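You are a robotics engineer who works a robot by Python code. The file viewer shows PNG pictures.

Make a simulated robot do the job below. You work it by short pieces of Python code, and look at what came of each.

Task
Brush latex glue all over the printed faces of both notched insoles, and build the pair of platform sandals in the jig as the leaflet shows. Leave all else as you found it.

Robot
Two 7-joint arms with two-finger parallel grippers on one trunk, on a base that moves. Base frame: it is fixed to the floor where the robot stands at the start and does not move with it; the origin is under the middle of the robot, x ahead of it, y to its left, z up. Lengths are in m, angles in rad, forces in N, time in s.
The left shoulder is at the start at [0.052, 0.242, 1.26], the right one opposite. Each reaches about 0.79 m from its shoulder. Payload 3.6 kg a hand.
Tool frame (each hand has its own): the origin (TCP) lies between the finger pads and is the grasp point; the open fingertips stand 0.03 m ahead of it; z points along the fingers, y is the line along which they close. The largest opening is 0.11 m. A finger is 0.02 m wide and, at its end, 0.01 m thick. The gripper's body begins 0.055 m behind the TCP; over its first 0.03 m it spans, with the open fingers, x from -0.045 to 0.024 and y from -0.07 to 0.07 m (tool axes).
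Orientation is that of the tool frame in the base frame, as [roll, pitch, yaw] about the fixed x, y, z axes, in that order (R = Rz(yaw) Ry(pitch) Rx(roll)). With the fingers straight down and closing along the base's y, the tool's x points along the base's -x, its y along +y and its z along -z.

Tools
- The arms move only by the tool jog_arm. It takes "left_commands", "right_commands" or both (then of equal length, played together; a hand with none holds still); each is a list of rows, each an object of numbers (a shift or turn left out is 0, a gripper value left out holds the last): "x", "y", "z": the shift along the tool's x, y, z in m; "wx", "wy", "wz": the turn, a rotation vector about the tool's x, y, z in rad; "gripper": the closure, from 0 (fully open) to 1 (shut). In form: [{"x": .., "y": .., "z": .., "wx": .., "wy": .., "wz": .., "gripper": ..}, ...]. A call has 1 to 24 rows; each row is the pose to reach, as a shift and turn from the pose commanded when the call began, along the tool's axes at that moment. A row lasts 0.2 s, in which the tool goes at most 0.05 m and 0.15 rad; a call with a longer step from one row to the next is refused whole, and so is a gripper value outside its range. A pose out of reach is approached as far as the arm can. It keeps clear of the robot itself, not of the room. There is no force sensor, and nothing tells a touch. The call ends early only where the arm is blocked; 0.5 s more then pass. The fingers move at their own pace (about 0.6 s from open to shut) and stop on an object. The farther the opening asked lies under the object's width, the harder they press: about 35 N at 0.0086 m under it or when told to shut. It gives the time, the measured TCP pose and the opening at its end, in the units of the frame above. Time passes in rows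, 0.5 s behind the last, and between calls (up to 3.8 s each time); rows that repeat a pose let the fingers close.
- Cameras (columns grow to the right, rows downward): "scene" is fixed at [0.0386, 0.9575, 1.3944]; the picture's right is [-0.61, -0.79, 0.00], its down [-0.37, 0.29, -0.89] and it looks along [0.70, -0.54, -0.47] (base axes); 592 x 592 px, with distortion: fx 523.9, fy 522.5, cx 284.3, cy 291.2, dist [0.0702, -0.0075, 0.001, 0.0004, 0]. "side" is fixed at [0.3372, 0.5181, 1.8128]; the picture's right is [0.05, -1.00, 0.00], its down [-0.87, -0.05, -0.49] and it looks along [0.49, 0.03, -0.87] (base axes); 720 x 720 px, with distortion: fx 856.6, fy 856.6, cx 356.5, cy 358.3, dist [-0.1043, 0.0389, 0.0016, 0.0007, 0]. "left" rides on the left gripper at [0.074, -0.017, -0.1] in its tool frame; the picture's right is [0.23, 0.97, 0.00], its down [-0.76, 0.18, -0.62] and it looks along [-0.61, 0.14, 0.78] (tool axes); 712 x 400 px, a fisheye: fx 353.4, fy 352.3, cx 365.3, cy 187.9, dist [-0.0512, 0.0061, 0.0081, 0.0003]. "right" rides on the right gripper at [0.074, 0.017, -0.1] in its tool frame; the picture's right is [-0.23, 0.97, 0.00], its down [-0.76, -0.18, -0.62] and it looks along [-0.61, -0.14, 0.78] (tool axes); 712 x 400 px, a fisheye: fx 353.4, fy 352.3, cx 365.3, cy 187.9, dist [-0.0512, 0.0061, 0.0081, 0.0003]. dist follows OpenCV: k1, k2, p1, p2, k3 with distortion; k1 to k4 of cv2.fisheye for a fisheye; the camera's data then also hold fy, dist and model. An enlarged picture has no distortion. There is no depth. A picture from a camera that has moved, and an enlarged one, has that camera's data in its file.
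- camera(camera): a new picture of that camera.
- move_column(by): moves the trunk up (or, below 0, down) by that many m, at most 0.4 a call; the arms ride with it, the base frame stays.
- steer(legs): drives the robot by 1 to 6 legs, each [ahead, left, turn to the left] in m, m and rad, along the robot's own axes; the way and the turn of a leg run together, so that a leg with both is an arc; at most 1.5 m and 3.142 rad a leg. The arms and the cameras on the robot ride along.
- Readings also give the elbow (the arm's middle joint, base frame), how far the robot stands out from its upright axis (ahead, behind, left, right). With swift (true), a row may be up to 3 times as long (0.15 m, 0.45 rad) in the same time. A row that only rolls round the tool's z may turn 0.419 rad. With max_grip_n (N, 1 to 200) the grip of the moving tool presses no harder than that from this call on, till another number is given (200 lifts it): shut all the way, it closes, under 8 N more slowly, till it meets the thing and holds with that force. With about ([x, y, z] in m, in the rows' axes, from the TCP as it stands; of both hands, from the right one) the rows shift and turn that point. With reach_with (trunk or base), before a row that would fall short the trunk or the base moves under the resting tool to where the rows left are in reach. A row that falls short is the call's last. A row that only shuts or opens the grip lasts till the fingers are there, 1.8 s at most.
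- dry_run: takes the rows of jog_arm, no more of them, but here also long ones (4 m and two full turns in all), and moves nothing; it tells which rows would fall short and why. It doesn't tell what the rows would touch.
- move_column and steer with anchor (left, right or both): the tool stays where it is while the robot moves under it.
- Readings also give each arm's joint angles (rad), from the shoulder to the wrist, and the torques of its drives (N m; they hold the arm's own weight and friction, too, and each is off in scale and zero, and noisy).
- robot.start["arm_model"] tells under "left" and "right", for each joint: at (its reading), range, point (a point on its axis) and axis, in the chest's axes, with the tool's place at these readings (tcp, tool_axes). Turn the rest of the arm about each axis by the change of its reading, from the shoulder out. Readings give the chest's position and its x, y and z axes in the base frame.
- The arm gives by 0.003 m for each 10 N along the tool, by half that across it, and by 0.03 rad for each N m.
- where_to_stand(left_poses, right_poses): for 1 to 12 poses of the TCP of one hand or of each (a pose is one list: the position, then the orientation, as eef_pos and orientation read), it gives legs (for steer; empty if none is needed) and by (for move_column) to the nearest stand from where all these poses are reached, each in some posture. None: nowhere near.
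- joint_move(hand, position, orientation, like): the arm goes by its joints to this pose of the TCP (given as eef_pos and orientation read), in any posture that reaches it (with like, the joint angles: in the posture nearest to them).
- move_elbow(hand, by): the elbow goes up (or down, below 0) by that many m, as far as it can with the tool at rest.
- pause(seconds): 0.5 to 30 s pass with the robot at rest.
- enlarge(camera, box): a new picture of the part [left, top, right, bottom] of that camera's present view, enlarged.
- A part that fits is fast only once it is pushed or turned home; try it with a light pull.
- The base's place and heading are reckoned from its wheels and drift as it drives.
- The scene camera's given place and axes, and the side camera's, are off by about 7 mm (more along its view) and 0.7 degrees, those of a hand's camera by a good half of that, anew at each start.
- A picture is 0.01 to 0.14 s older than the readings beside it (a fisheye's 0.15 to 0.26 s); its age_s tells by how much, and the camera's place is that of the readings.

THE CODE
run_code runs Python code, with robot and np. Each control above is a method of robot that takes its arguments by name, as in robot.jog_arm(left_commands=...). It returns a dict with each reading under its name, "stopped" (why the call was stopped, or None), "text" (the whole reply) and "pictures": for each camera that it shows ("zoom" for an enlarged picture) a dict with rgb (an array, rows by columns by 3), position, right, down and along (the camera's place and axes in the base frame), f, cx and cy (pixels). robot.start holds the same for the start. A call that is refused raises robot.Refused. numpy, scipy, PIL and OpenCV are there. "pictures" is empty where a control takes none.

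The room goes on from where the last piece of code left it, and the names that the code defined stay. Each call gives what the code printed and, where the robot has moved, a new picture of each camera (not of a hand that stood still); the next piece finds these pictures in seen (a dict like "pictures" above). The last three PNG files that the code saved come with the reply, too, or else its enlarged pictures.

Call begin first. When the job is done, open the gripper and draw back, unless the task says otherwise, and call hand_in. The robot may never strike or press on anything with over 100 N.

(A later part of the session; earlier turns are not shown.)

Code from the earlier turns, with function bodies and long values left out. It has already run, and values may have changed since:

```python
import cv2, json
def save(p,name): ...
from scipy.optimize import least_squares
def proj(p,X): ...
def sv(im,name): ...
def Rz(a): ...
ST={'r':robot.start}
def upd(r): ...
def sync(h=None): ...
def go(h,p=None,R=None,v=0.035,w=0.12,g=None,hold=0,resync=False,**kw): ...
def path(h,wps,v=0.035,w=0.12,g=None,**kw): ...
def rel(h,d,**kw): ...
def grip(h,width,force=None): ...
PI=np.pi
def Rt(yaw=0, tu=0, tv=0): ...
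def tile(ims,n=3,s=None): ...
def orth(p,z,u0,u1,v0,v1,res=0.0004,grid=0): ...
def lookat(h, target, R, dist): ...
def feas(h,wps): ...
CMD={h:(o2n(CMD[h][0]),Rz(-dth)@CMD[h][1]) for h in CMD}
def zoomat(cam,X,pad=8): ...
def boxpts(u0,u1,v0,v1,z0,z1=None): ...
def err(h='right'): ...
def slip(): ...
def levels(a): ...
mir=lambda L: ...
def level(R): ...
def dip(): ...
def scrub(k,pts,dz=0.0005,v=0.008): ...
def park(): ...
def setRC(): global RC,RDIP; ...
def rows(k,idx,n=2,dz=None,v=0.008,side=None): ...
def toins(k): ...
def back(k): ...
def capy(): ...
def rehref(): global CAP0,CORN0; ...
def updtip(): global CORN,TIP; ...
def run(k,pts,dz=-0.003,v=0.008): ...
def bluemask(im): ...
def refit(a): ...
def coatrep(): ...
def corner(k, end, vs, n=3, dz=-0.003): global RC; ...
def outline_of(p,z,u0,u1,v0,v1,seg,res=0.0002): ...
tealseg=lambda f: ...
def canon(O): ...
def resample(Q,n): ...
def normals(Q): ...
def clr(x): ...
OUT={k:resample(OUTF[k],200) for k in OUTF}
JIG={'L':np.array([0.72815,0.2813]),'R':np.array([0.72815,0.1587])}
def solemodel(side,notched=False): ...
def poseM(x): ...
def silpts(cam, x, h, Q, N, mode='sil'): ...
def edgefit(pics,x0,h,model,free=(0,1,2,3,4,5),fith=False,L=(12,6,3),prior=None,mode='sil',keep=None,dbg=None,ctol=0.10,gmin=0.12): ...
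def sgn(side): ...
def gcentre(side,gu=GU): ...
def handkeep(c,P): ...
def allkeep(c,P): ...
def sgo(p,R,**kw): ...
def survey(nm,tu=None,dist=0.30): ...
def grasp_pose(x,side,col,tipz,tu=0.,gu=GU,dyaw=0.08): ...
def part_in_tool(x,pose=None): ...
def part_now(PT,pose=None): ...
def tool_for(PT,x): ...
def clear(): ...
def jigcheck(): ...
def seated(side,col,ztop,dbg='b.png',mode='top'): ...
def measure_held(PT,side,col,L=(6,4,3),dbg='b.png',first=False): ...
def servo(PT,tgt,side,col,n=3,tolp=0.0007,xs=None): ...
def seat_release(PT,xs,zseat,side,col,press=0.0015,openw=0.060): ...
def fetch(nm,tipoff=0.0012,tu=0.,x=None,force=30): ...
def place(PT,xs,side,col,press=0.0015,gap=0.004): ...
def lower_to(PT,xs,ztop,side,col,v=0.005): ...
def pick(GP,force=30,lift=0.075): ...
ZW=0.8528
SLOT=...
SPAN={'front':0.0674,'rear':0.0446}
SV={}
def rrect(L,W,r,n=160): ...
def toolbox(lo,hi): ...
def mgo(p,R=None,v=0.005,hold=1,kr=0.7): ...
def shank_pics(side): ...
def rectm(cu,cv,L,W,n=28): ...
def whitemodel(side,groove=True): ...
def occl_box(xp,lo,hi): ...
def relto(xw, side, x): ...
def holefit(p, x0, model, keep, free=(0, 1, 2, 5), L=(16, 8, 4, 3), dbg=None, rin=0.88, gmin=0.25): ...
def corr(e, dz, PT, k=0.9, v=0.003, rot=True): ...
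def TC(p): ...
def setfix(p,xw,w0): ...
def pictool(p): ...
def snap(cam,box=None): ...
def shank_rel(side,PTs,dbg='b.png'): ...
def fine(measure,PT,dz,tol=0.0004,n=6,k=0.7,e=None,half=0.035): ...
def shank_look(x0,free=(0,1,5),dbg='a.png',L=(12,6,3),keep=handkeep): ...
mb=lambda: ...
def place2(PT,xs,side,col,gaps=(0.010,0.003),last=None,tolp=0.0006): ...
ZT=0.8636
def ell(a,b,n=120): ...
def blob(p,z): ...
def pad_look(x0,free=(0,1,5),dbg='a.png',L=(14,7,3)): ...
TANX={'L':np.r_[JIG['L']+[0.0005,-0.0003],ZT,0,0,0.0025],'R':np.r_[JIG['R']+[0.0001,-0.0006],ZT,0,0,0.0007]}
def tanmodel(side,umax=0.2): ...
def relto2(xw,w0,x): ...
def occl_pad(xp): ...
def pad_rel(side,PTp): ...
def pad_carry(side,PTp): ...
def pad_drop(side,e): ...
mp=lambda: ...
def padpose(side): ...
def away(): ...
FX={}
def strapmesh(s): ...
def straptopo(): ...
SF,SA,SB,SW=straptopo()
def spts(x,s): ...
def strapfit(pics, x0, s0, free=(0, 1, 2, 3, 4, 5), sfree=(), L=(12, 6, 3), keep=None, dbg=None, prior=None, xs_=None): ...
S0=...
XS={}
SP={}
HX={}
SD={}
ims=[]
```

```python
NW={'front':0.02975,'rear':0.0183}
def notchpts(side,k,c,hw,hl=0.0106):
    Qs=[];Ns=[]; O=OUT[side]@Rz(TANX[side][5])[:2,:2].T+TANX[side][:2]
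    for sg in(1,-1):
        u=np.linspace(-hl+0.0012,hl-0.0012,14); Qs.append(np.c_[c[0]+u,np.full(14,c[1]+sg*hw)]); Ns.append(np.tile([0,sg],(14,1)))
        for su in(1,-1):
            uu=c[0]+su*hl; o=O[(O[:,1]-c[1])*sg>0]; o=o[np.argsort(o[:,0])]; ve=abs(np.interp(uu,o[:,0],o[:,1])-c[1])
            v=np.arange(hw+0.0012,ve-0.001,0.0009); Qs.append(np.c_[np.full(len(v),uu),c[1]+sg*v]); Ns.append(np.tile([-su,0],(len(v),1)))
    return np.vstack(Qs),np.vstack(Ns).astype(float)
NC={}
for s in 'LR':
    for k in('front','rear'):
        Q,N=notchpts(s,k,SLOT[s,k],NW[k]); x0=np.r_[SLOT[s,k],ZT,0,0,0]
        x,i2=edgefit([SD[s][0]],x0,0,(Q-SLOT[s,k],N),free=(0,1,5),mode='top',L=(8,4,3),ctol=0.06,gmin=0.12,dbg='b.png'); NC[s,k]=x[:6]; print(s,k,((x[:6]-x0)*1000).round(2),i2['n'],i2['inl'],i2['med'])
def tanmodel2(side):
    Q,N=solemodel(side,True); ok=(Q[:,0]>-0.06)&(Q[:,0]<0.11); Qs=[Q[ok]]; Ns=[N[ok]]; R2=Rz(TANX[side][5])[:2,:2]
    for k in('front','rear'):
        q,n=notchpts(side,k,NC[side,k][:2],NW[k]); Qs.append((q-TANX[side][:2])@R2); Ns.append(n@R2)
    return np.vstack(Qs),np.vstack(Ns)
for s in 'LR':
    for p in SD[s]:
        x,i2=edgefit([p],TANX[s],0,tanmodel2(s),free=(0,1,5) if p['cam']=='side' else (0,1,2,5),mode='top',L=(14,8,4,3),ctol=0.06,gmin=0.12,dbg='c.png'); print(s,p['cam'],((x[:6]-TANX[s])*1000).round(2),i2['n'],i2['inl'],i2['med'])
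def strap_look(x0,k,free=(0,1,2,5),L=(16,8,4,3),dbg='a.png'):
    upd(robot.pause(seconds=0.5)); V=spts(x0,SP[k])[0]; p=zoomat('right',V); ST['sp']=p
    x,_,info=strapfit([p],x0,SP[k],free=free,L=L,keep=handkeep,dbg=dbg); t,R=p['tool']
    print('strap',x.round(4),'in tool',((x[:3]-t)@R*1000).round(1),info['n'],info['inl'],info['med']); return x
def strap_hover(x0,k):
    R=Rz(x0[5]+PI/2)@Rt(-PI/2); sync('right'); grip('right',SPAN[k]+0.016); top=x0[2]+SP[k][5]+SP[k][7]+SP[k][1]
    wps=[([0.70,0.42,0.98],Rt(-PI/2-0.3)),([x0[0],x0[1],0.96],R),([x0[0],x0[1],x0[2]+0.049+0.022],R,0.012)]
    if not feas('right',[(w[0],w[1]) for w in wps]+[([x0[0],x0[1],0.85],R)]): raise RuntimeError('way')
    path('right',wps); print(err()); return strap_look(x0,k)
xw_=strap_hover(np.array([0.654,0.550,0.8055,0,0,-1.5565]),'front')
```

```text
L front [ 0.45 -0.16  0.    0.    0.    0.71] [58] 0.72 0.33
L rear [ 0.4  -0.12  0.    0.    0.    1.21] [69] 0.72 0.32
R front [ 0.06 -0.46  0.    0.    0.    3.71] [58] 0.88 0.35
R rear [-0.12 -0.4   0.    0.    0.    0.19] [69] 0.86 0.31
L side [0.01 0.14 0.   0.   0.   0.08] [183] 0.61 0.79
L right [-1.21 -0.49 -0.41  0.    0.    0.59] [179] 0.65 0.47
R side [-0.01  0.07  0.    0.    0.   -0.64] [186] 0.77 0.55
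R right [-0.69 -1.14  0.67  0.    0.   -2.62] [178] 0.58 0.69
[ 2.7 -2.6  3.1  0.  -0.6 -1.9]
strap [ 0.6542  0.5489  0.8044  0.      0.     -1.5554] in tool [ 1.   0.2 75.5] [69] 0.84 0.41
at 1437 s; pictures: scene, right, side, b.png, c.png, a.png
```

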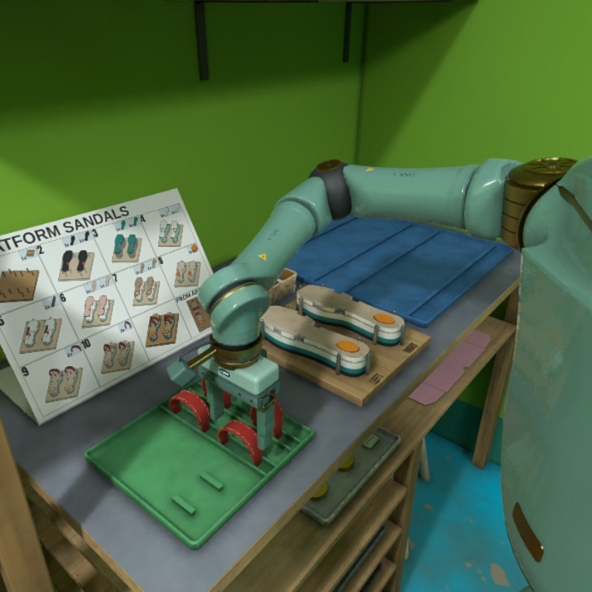

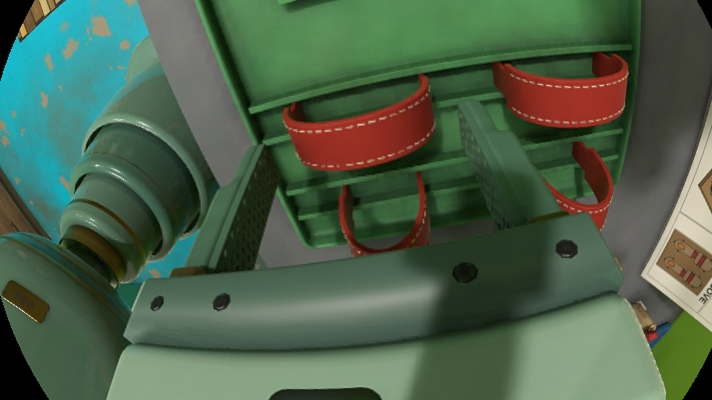

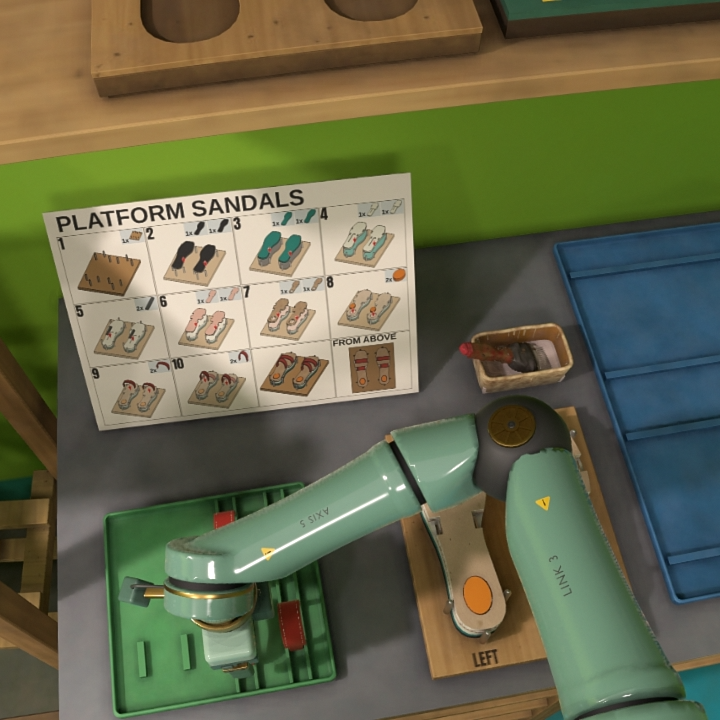

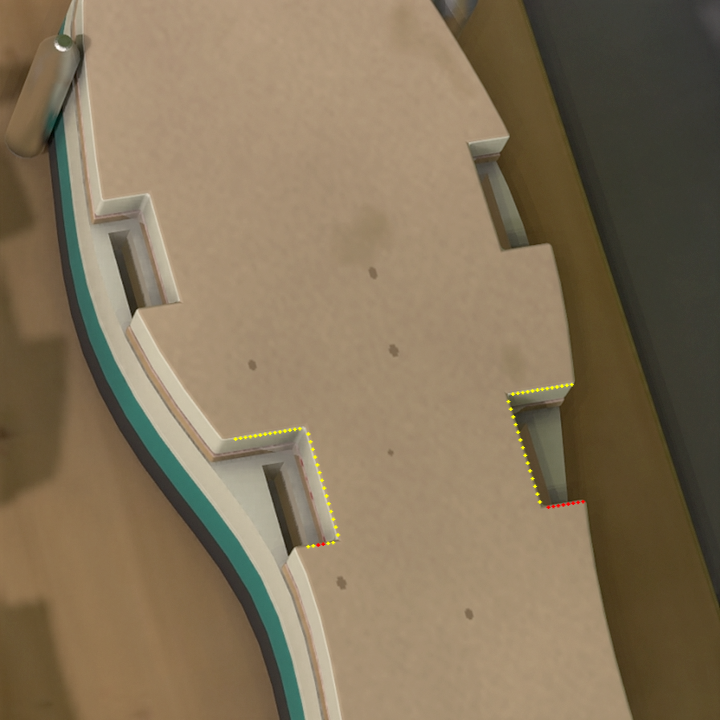

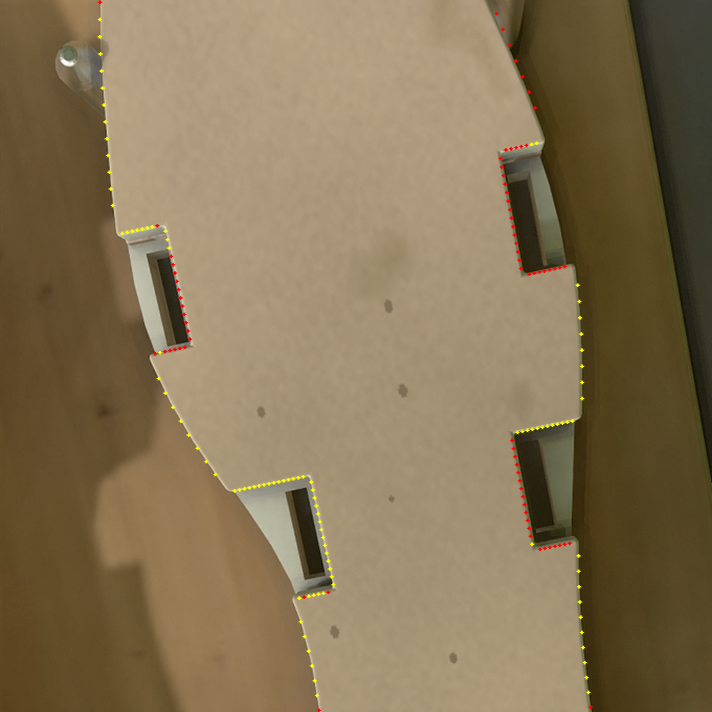

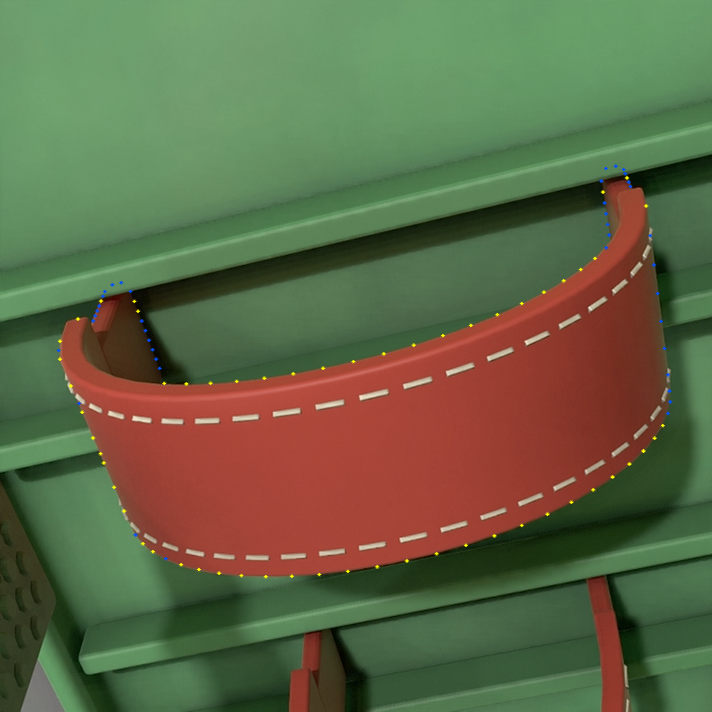

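```python
GOAL=np.array([-0.0006,0.0014,0.0488])
def strap_approach(x,k,left=0.0):
    t,R=ST['sp']['tool']; d=(x[:3]-t)@R-GOAL-[0,0,left]; rel('right',R@d,v=0.004,hold=1); return strap_look(x,k,L=(10,5,3))
xw_=strap_approach(xw_,'front',0.008); xw_=strap_approach(xw_,'front')
save(zoomat('scene',toolbox([-0.02,-0.05,-0.005],[0.02,0.05,0.05])),'b.png')
```

```text
strap [ 0.6541  0.5508  0.8055  0.      0.     -1.5524] in tool [ 3.9  1.  57.4] [29] 0.76 0.51
strap [ 0.6556  0.5485  0.8047  0.      0.     -1.5545] in tool [-5.3  0.7 50.2] [61] 0.79 0.43
at 1440 s; pictures: scene, right, side, a.png, b.png
```

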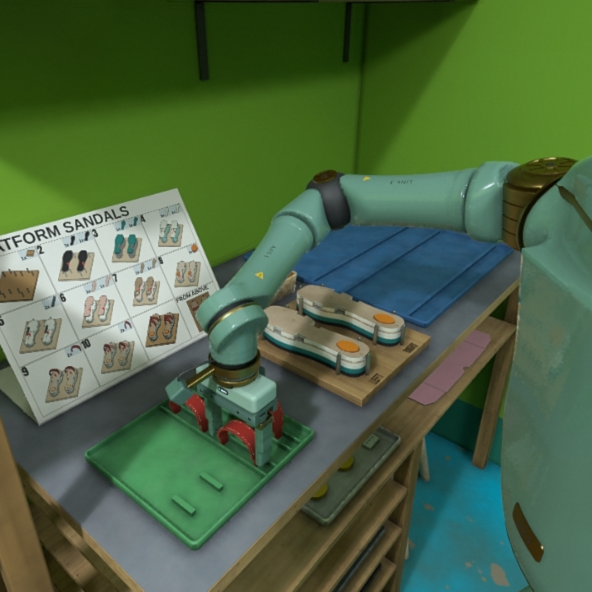

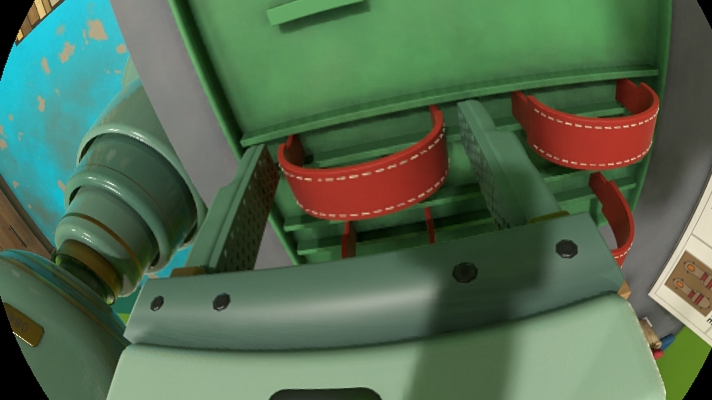

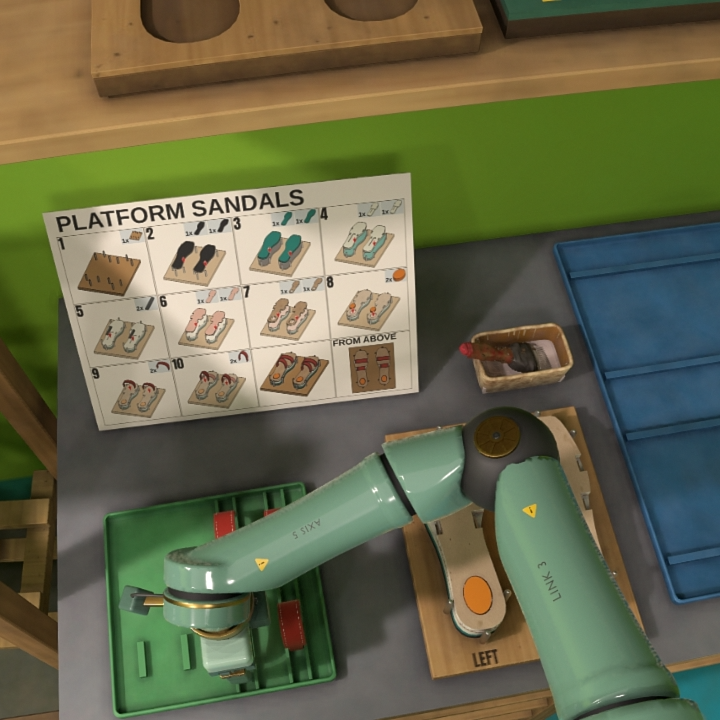

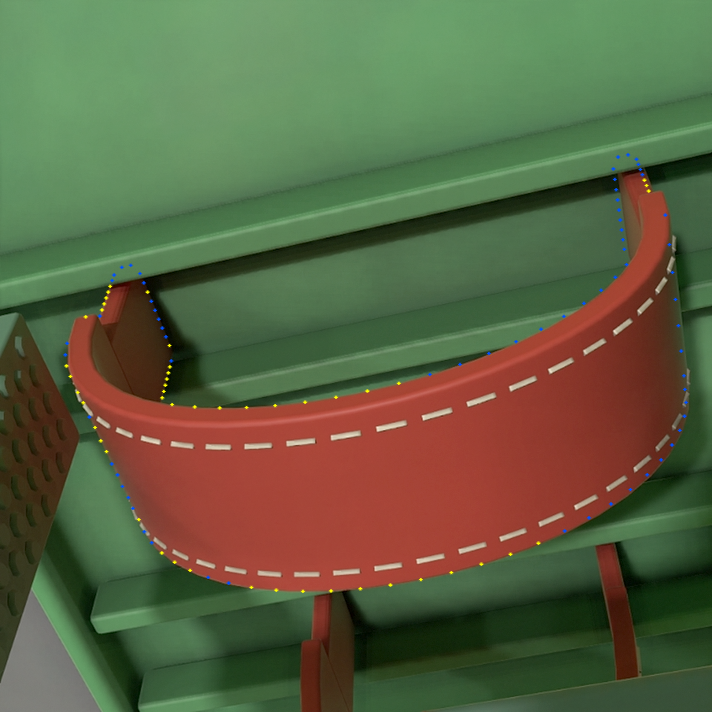

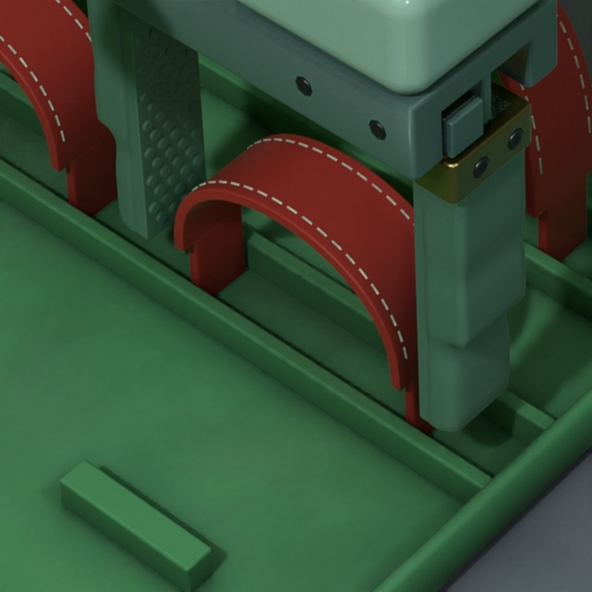

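```python
LS=(40,24,12,6,4)
def strap_look(x0,k,free=(0,1,2,5),L=LS,dbg='a.png'):
    upd(robot.pause(seconds=0.5)); V=spts(x0,SP[k])[0]; c=V.mean(0); p=zoomat('right',c+(V-c)*1.2); ST['sp']=p
    x,_,info=strapfit([p],x0,SP[k],free=free,L=L,keep=handkeep,dbg=dbg); t,R=p['tool']
    print('strap',x.round(4),'in tool',((x[:3]-t)@R*1000).round(1),info['n'],info['inl'],info['med']); return x
def strap_approach(x,k,left=0.0,gain=0.85):
    t,R=ST['sp']['tool']; d=(x[:3]-t)@R-GOAL-[0,0,left]; d[:2]*=gain; rel('right',R@d,v=0.004,hold=1); return strap_look(x,k)
xw_=strap_look(xw_,'front'); xw_=strap_approach(xw_,'front')
save(zoomat('scene',toolbox([-0.02,-0.05,-0.005],[0.02,0.05,0.05])),'b.png')
```

```text
strap [ 0.6559  0.549   0.8054  0.      0.     -1.556 ] in tool [-4.8  1.  49.5] [84] 0.77 0.52
strap [ 0.6558  0.5486  0.8063  0.      0.     -1.5564] in tool [-1.8  1.1 48. ] [82] 0.8 0.56
at 1442 s; pictures: scene, side, a.png, b.png
```

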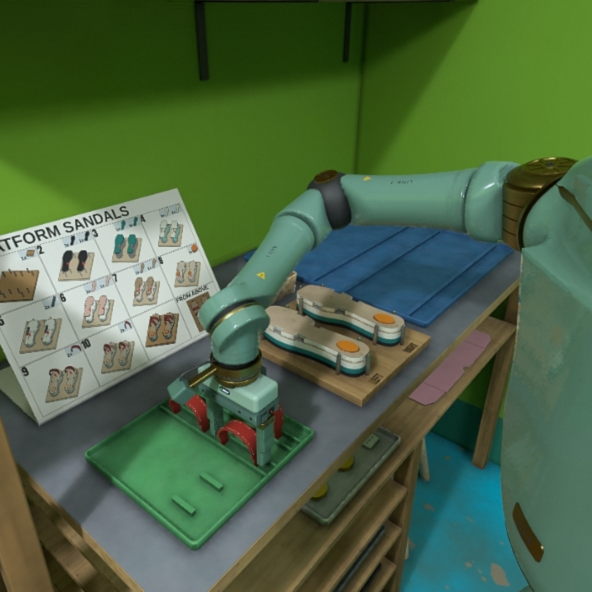

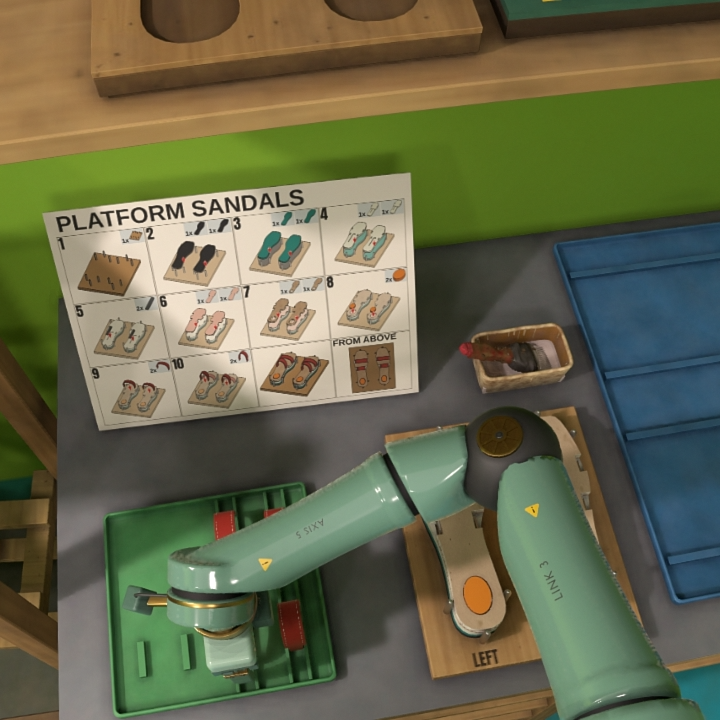

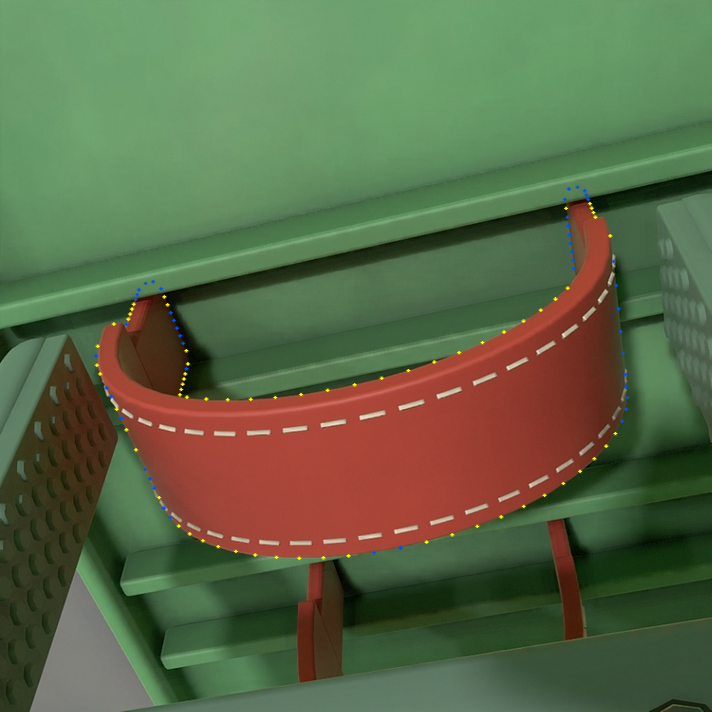

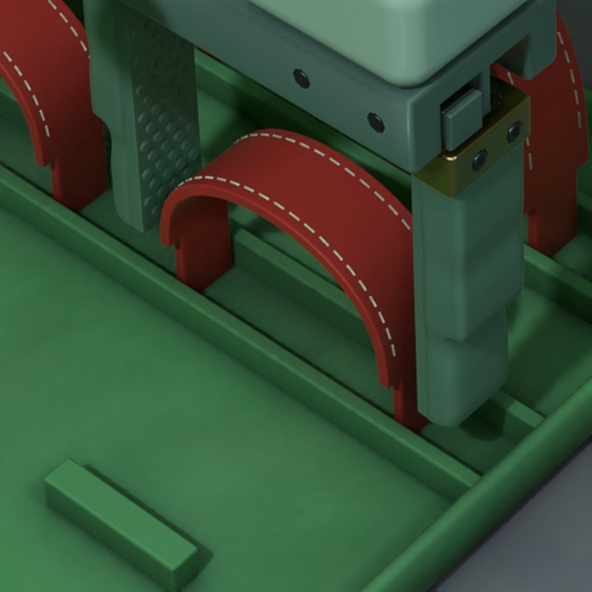

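```python
def strap_take(x,k,force=25):
    grip('right',0.0,force=force); upd(robot.pause(seconds=0.5)); w=ST['r']['right_gripper_width']; print('w',w)
    if abs(w-SPAN[k]-0.0027)>0.002: raise RuntimeError('odd width')
    PT=part_in_tool(x,ST['sp']['tool'])
    rel('right',[0,0,0.012],v=0.002); rel('right',[0,0,0.02],v=0.006,hold=1); upd(robot.pause(seconds=0.5))
    x=strap_look(part_now(PT),k); x=strap_look(x,k,free=(0,1,2,3,4,5),L=(8,4,3)); print('w',ST['r']['right_gripper_width'])
    save(zoomat('scene',toolbox([-0.02,-0.05,-0.005],[0.02,0.05,0.055])),'b.png')
    return part_in_tool(x,ST['sp']['tool'])
PTw=strap_take(xw_,'front')
```

```text
w 0.0703
strap [ 0.6546  0.5493  0.8368  0.0001 -0.0007 -1.5582] in tool [-1.9  1.2 48.4] [89] 0.79 0.35
strap [ 0.6546  0.5495  0.8368 -0.0013  0.0031 -1.5567] in tool [-1.7  1.2 48.5] [90] 0.79 0.38
w 0.0703
at 1447 s; pictures: scene, right, side, a.png, b.png
```

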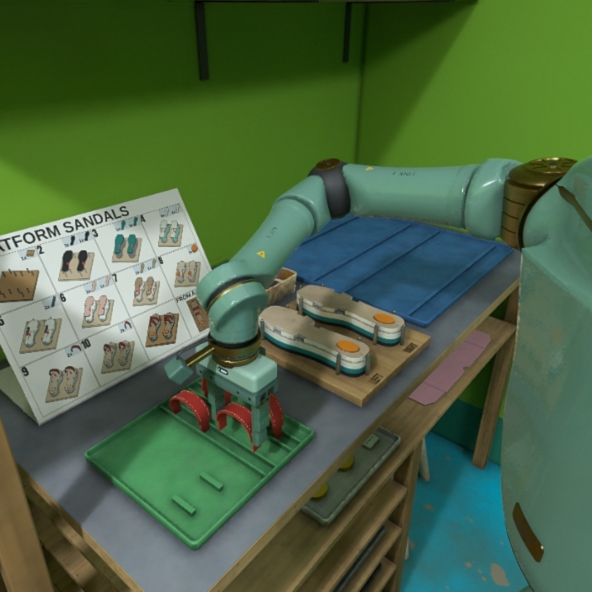

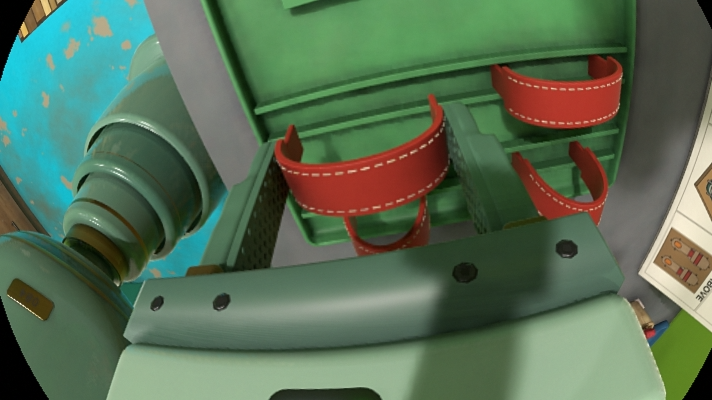

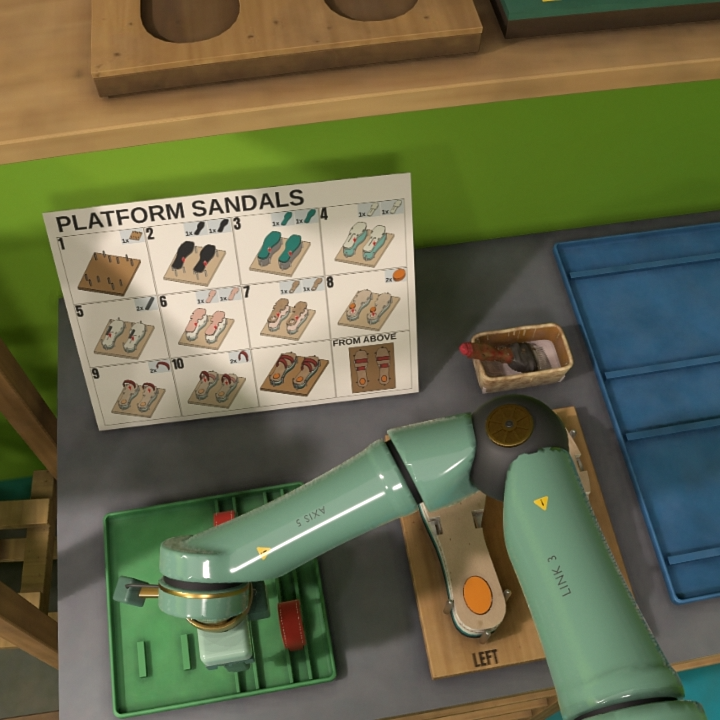

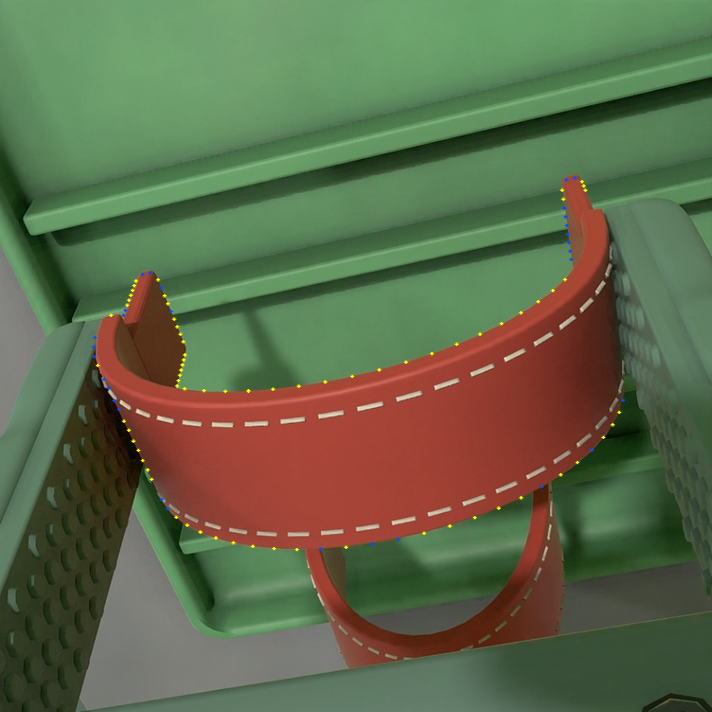

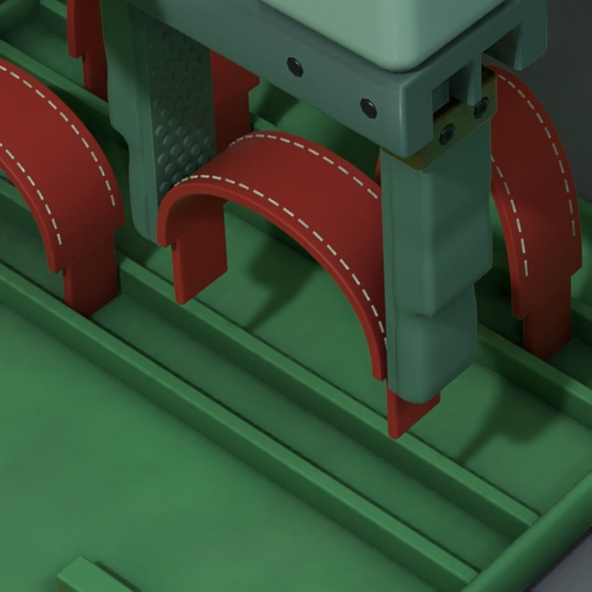

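```python
def flipPT(PT): return (PT[0],PT[1]@Rz(PI))
def occl_strap(xp,k,others=()):
    def kp(c,P):
        ok=allkeep(c,P); uv=proj(c,P); H,W=c['rgb'].shape[:2]; M=np.zeros((H,W),np.uint8)
        for x_,k_ in [(xp,k)]+list(others):
            q=proj(c,spts(x_,SP[k_])[0])
            for f_ in SF: cv2.fillConvexPoly(M,np.round(np.clip(q[f_],-2e4,2e4)).astype(np.int32),1)
        M=cv2.dilate(M,np.ones((13,13),np.uint8)); q=np.round(np.clip(uv,0,[W-1,H-1])).astype(int)
        return ok&(M[q[:,1],q[:,0]]==0)
    return kp
PLACED=[]
def strap_rel(side,k,PT,dbg=True,wide=False):
    g=SLOT[side,k]; w0=TANX[side]; hs=SPAN[k]/2
    pw=zoomat('right',boxpts(g[0]-0.04,g[0]+0.045,g[1]-0.047,g[1]+0.047,ZT)); x0=part_now(PT,pw['tool']); ST['pw']=pw
    xw,iw=edgefit([pw],w0,0.0,tanmodel2(side),free=(0,1,2,5),mode='top',L=(18,10,5,3),ctol=0.07,gmin=0.15,keep=occl_strap(x0,k,PLACED),dbg='a.png' if dbg else None)
    xr=relto2(xw[:6],w0,x0); tg=np.r_[g,ZW,0,0,0.001]; e=xr-tg
    V=spts(xr,SP[k])[0]; c=V.mean(0); V=c+(V-c)*1.25; ps=zoomat('scene',V); pd=zoomat('side',V); ST['ps']=ps
    x,_,i2=strapfit([ps,pd,setfix(pw,xw[:6],w0)],xr,SP[k],L=(16,8,4,3) if wide else (8,4,3),keep=allkeep,dbg='b.png' if dbg else None,prior=[.003,.003,.003,.02,.02,.02]); e2=x-tg
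    x3,_,i3=strapfit([ps,pd],x,SP[k],free=(0,1,2),L=(4,3),keep=allkeep); e3=x3-tg
    print('tan',((xw[:6]-w0)*1000).round(1)[[0,1,2,5]],iw['n'],iw['inl'],'hand',(e*1000).round(1),'joint',(e2*1000).round(1),i2['n'],i2['inl'],'fixed',(e3[:3]*1000).round(1),i3['sd']); ST['e']=(e,e2,e3); return e2
def strap_carry(side,k,PT):
    tgt=np.r_[SLOT[side,k],ZT+0.006,0,0,0.001]
    p_,R_=tool_for(PT,tgt); p0=CMD['right'][0]; zc=0.985
    wps=[([p0[0],p0[1],zc],None,0.015),([0.73,0.41,zc],Rt(-2.4)),([p_[0],p_[1],zc],R_),(p_+[0,0,0.008],R_,0.010)]
    if not feas('right',[(w[0],CMD['right'][1] if w[1] is None else w[1]) for w in wps]): raise RuntimeError('way')
    path('right',wps); upd(robot.pause(seconds=0.5)); print(err()); mgo(p_,R_)
PTw=flipPT(PTw); print(part_now(PTw))
strap_carry('L','front',PTw); e=strap_rel('L','front',PTw,wide=True)
```

```text
[ 0.6556  0.548   0.8366 -0.0004 -0.0033  1.5807]
[ 3.  -3.6  3.1  1.8 -1.3  2.7]
mgo err [ 1.2  1.3  0.4  1.8 -0.3  4.7]
tan [-0.2  0.1 -1.1  2. ] [80] 0.72 hand [ 1.8  2.5 19.4  2.8 -0.2  3.9] joint [ 2.1  2.6 19.5  4.1 -3.9  4.1] [80, 0, 85] 0.67 fixed [-0.1  5.5 21.8] [0.94 1.19 0.91]
at 1456 s; pictures: scene, right, side, a.png, b.png
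```

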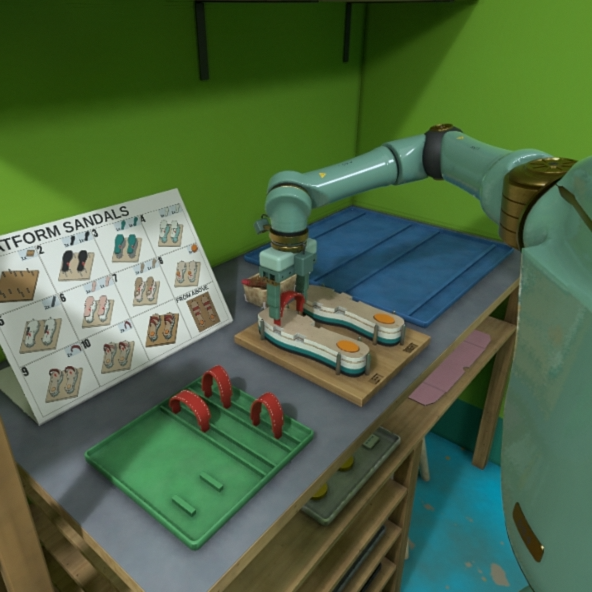

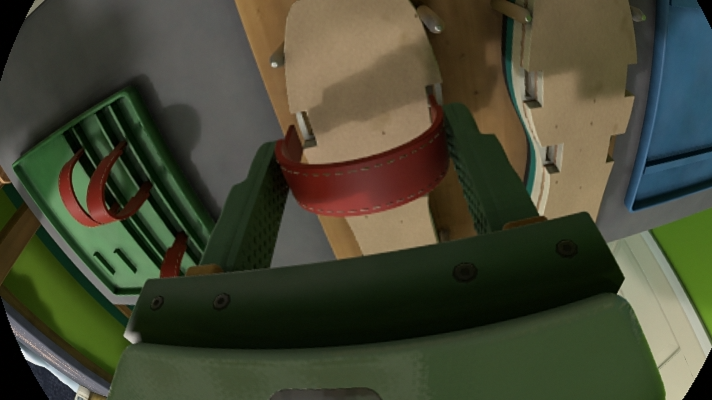

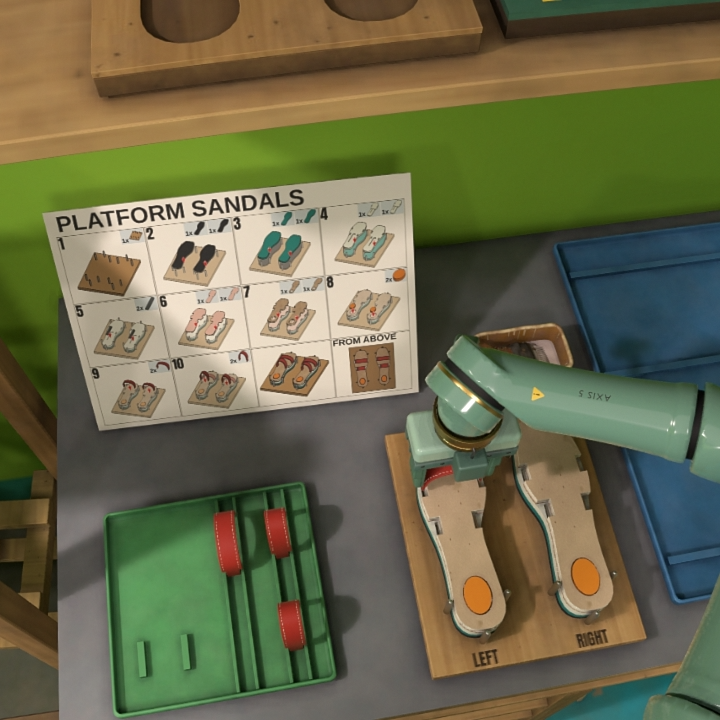

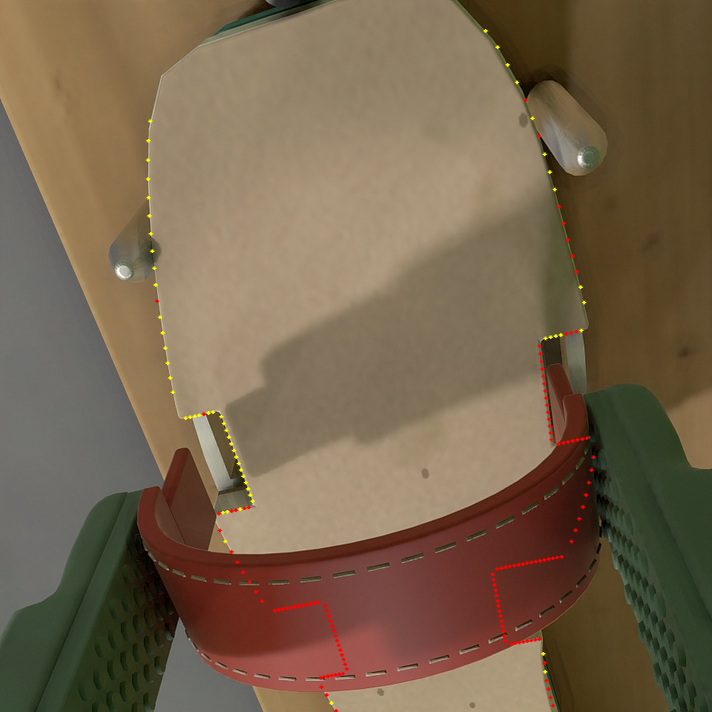

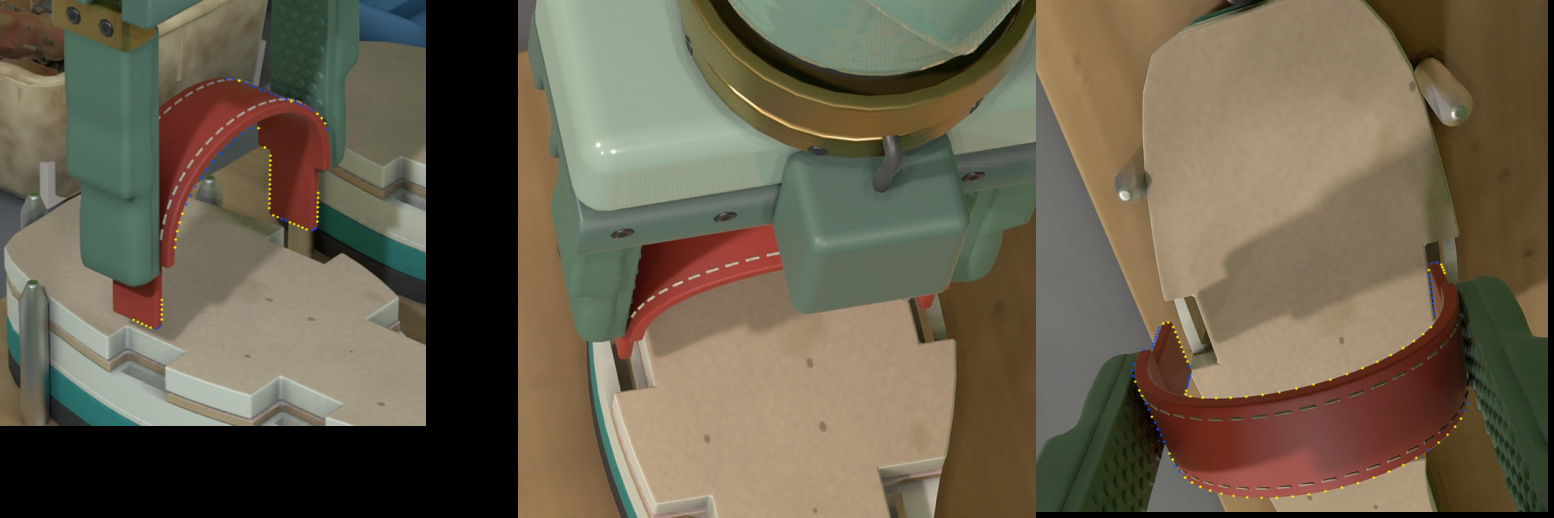

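```python
RS=0.0002
def tanmask():
    M=np.zeros((int(0.30/RS),int(0.26/RS)),np.uint8); f=lambda P:np.round(np.c_[(P[:,1]-0.09)/RS,(P[:,0]-0.58)/RS]).astype(np.int32)
    for s in 'LR':
        cv2.fillPoly(M,[f(OUT[s]@Rz(TANX[s][5])[:2,:2].T+TANX[s][:2])],1)
        for k in('front','rear'):
            c=NC[s,k][:2]
            for sg in(1,-1): cv2.fillPoly(M,[f(c+np.array([[-.0106,sg*NW[k]],[.0106,sg*NW[k]],[.0106,sg*.048],[-.0106,sg*.048]]))],0)
    return cv2.dilate(M,np.ones((5,5),np.uint8))
TM=tanmask()
def tanvis(c,P):
    ok=P[:,2]>ZW+0.0003; o=c['position']
    for z in np.linspace(ZW,ZT,12):
        s=(z-o[2])/(P[:,2]-o[2]); q=o+(P-o)*s[:,None]; i=np.clip(np.round((q[:,0]-0.58)/RS).astype(int),0,TM.shape[0]-1); j=np.clip(np.round((q[:,1]-0.09)/RS).astype(int),0,TM.shape[1]-1)
        ok&=~((s<1)&(TM[i,j]>0))
    return ok
def tightkeep(c,P):
    if c['cam']=='right': return handkeep(c,P)&tanvis(c,P)
    t,R=ST['tool']; L=(P-t)@R; o=(c['position']-t)@R; w=ST['r']['right_gripper_width']/2; ok=tanvis(c,P)
    for lo,hi in [([-.0115,w+.0005,-.06],[.0105,w+.017,.031]),([-.0115,-w-.017,-.06],[.0105,-w-.0005,.031]),([-.019,-.072,-.12],[.019,.072,-.054]),([-.047,-.024,-.12],[0,.024,-.054]),([-.042,-.042,-.25],[.042,.042,-.11]),([.02,-.005,-.135],[.10,.04,-.08])]:
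        d=L-o; t1=(np.array(lo)-o)/d; t2=(np.array(hi)-o)/d
        a=np.minimum(t1,t2).max(1); b=np.maximum(t1,t2).min(1); ok&=~((a<b)&(a<1)&(b>0))
    return ok
def strap_rel(side,k,PT,dbg=True,wide=False):
    g=SLOT[side,k]; w0=TANX[side]
    pw=zoomat('right',boxpts(g[0]-0.04,g[0]+0.045,g[1]-0.047,g[1]+0.047,ZT)); x0=part_now(PT,pw['tool']); ST['pw']=pw
    xw,iw=edgefit([pw],w0,0.0,tanmodel2(side),free=(0,1,2,5),mode='top',L=(18,10,5,3),ctol=0.07,gmin=0.15,keep=occl_strap(x0,k,PLACED))
    xr=relto2(xw[:6],w0,x0); tg=np.r_[g,ZW,0,0,0.001]; e=xr-tg; q=setfix(pw,xw[:6],w0); t,R=TC(q)['tool']; ST['tool']=(t+R@[0,0.0013,0],R)
    V=spts(xr,SP[k])[0]; c=V.mean(0); V=c+(V-c)*1.25; ps=zoomat('scene',V); pd=zoomat('side',V); ST['ps']=ps
    x,_,i2=strapfit([ps,pd,q],xr,SP[k],L=(16,8,4,3) if wide else (8,4,3),keep=tightkeep,dbg='b.png' if dbg else None,prior=[.003,.003,.003,.02,.02,.02]); e2=x-tg
    x3,_,i3=strapfit([ps,pd],x,SP[k],free=(0,1,2),L=(5,3),keep=tightkeep); e3=x3-tg
    print('tan',((xw[:6]-w0)*1000).round(1)[[0,1,2,5]],iw['n'],iw['inl'],'hand',(e*1000).round(1),'joint',(e2*1000).round(1),i2['n'],i2['inl'],'fixed',(e3[:3]*1000).round(1),i3['sd']); ST['e']=(e,e2,e3); return e2
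mw=lambda:strap_rel('L','front',PTw)
e=mw(); corr(e,0.0135,PTw,v=0.002,rot=False); e=mw()
if max(abs(e[0]),abs(e[1]))>0.0009: corr(e,0.013,PTw,k=0.7,v=0.002,rot=False); e=mw()
if max(abs(e[0]),abs(e[1]))<0.0013: corr(e,0.004,PTw,k=0.6,v=0.002,rot=False); e=mw()
```

```text
tan [-0.2  0.1 -1.1  2.1] [80] 0.72 hand [ 1.8  2.5 19.4  2.8 -0.2  3.9] joint [ 2.1  2.5 19.6  1.3 -2.4  4.6] [111, 22, 86] 0.64 fixed [ 2.2  2.5 19.5] [0.11 0.11 0.11]
tan [-0.1  0.8 -0.9  0.7] [88] 0.76 hand [-0.4 -0.2 13.6  6.6 -1.   3.3] joint [ 0.  -0.1 13.9  6.1 -2.8  4.3] [107, 22, 85] 0.58 fixed [ 0.3 -0.3 13.8] [0.13 0.12 0.11]
tan [ 0.6  0.6 -0.5 -2.5] [75] 0.76 hand [-1.   0.6  4.2  5.8 -0.5  6. ] joint [-0.5  0.6  4.4 -2.3 -9.2  3.3] [84, 19, 90] 0.59 fixed [-0.1  0.4  4. ] [0.15 0.17 0.15]
at 1459 s; pictures: scene, right, side, b.png
```

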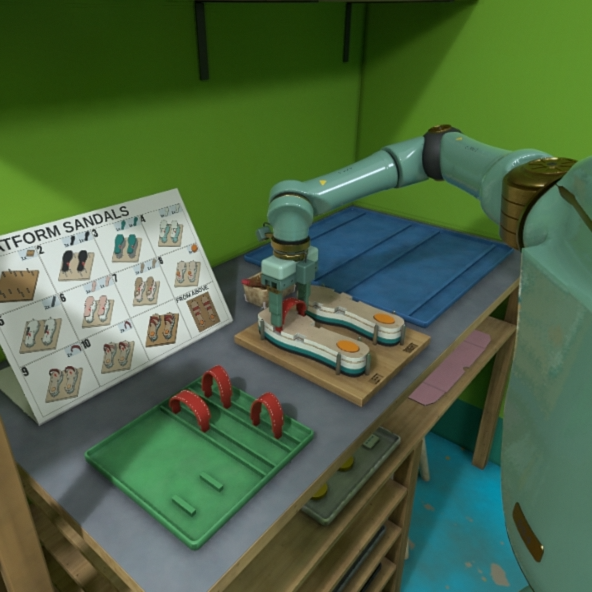

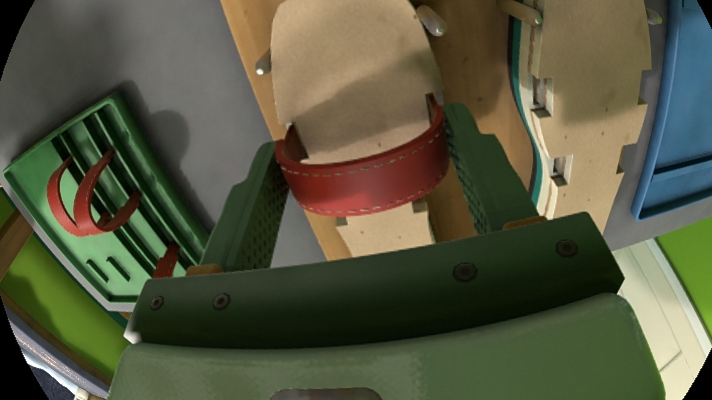

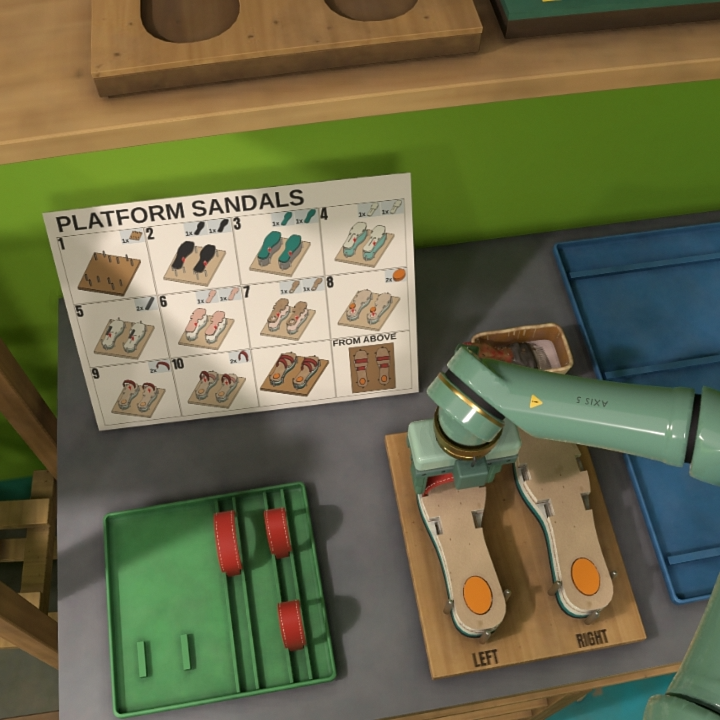

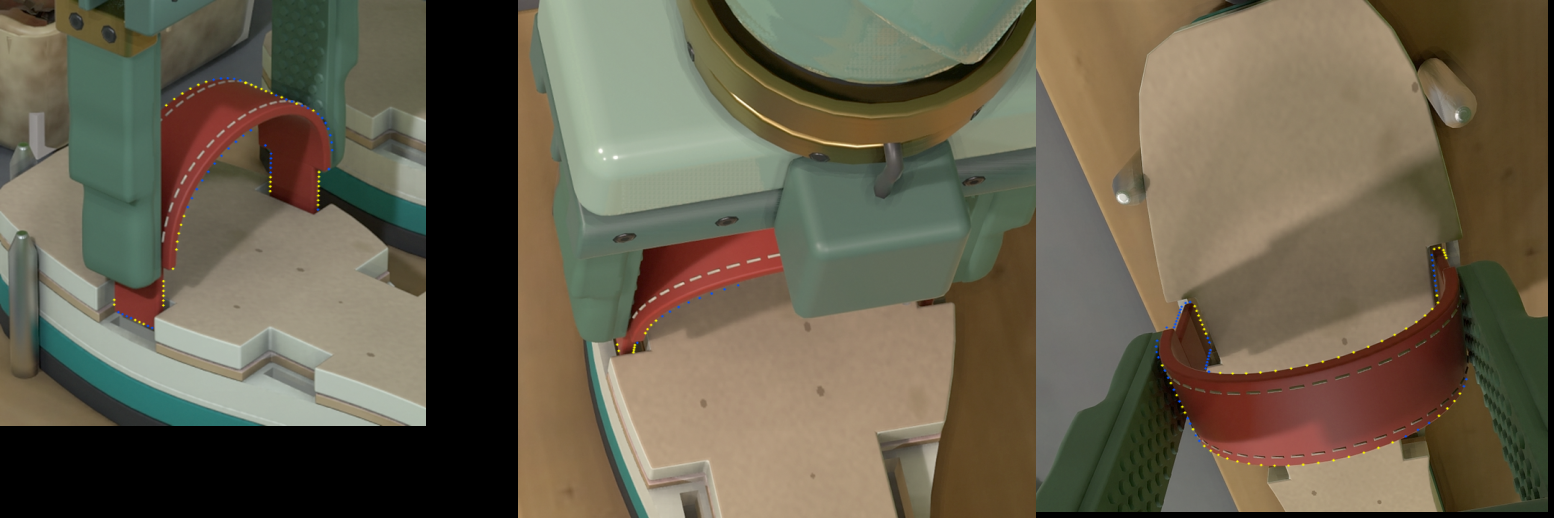

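```python
def strap_fine(m,dz,n=8,e=None):
    def mm():
        m(); e1,e2,e3=ST['e']; r=e2.copy(); r[:3]=(2*e2[:3]+e3[:3]+e1[:3]*0.5)/3.5; r[5]=(e1[5]+e2[5])/2; return r
    e=mm()
    for i in range(n):
        if abs(e[0])+0.034*abs(e[5])<0.0006 and abs(e[1])<0.00025 and abs(e[2]-dz)<0.0008: break
        d=np.array([-e[0]*0.7*(abs(e[0])>0.0003),-e[1]*0.7*(abs(e[1])>0.00015),(dz-e[2])*0.7*(abs(dz-e[2])>0.0004)])
        pc,Rc=CMD['right']; dR=Rz(-e[5]*0.7) if abs(e[5])>0.007 else np.eye(3)
        go('right',pc+d,dR@Rc,v=0.001,hold=1); upd(robot.pause(seconds=0.5)); e=mm()
    print('=>',(e*1000).round(2)); return e
def tabviews(side,k,name='c.png'):
    g=SLOT[side,k]; h=SPAN[k]/2; B=lambda sg:boxpts(g[0]-0.014,g[0]+0.014,g[1]+sg*h-0.008,g[1]+sg*h+0.008,ZW-0.002,ZT+0.004)
    ims=[zoomat('scene',B(1)),zoomat('right',B(1)),zoomat('right',B(-1))]
    sv(tile([(255*(i['rgb']/255.)**0.65).astype(np.uint8) for i in ims],3,0.8),name)
e=strap_fine(mw,0.0015); tabviews('L','front')
```

```text
tan [ 0.6  0.6 -0.5 -2.5] [76] 0.75 hand [-1.   0.6  4.2  5.8 -0.5  5.9] joint [-0.5  0.7  4.3 -3.2 -9.5  3.8] [83, 19, 89] 0.6 fixed [-0.1  0.4  4. ] [0.17 0.19 0.17]
tan [-1.2 -0.6 -1.3 -0. ] [68] 0.76 hand [-0.6  0.9  2.4  3.8 -0.2  5.6] joint [-0.   1.   2.4 -4.1 -9.3  1.8] [81, 18, 87] 0.61 fixed [0.8 0.2 1.7] [0.21 0.22 0.19]
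tan [-0.7  0.2 -0.2 -0.7] [76] 0.75 hand [-0.2 -0.2  1.5  5.5 -0.   4.7] joint [  0.5  -0.4   1.7 -11.2 -11.9   3.2] [79, 17, 75] 0.6 fixed [ 1.  -0.8  1.2] [0.21 0.25 0.22]
tan [-0.7  0.3 -0.2 -1. ] [73] 0.77 hand [-0.2 -0.2  1.5  5.5 -0.1  5.1] joint [  0.5  -0.4   1.7 -13.6 -11.6   3. ] [78, 17, 76] 0.58 fixed [ 1.7 -1.5  0.6] [0.19 0.27 0.23]
tan [-0.2  1.8 -0.8 -1.2] [67] 0.81 hand [-1.1  0.4  1.7  6.9 -1.2  5.1] joint [ -0.3   0.2   1.9 -17.6 -13.1   3.4] [78, 16, 78] 0.53 fixed [ 0.9 -1.1  0.8] [0.18 0.26 0.24]
=> [ -0.06  -0.15   1.57 -17.6  -13.12   4.26]
at 1464 s; pictures: scene, side, b.png, c.png
```

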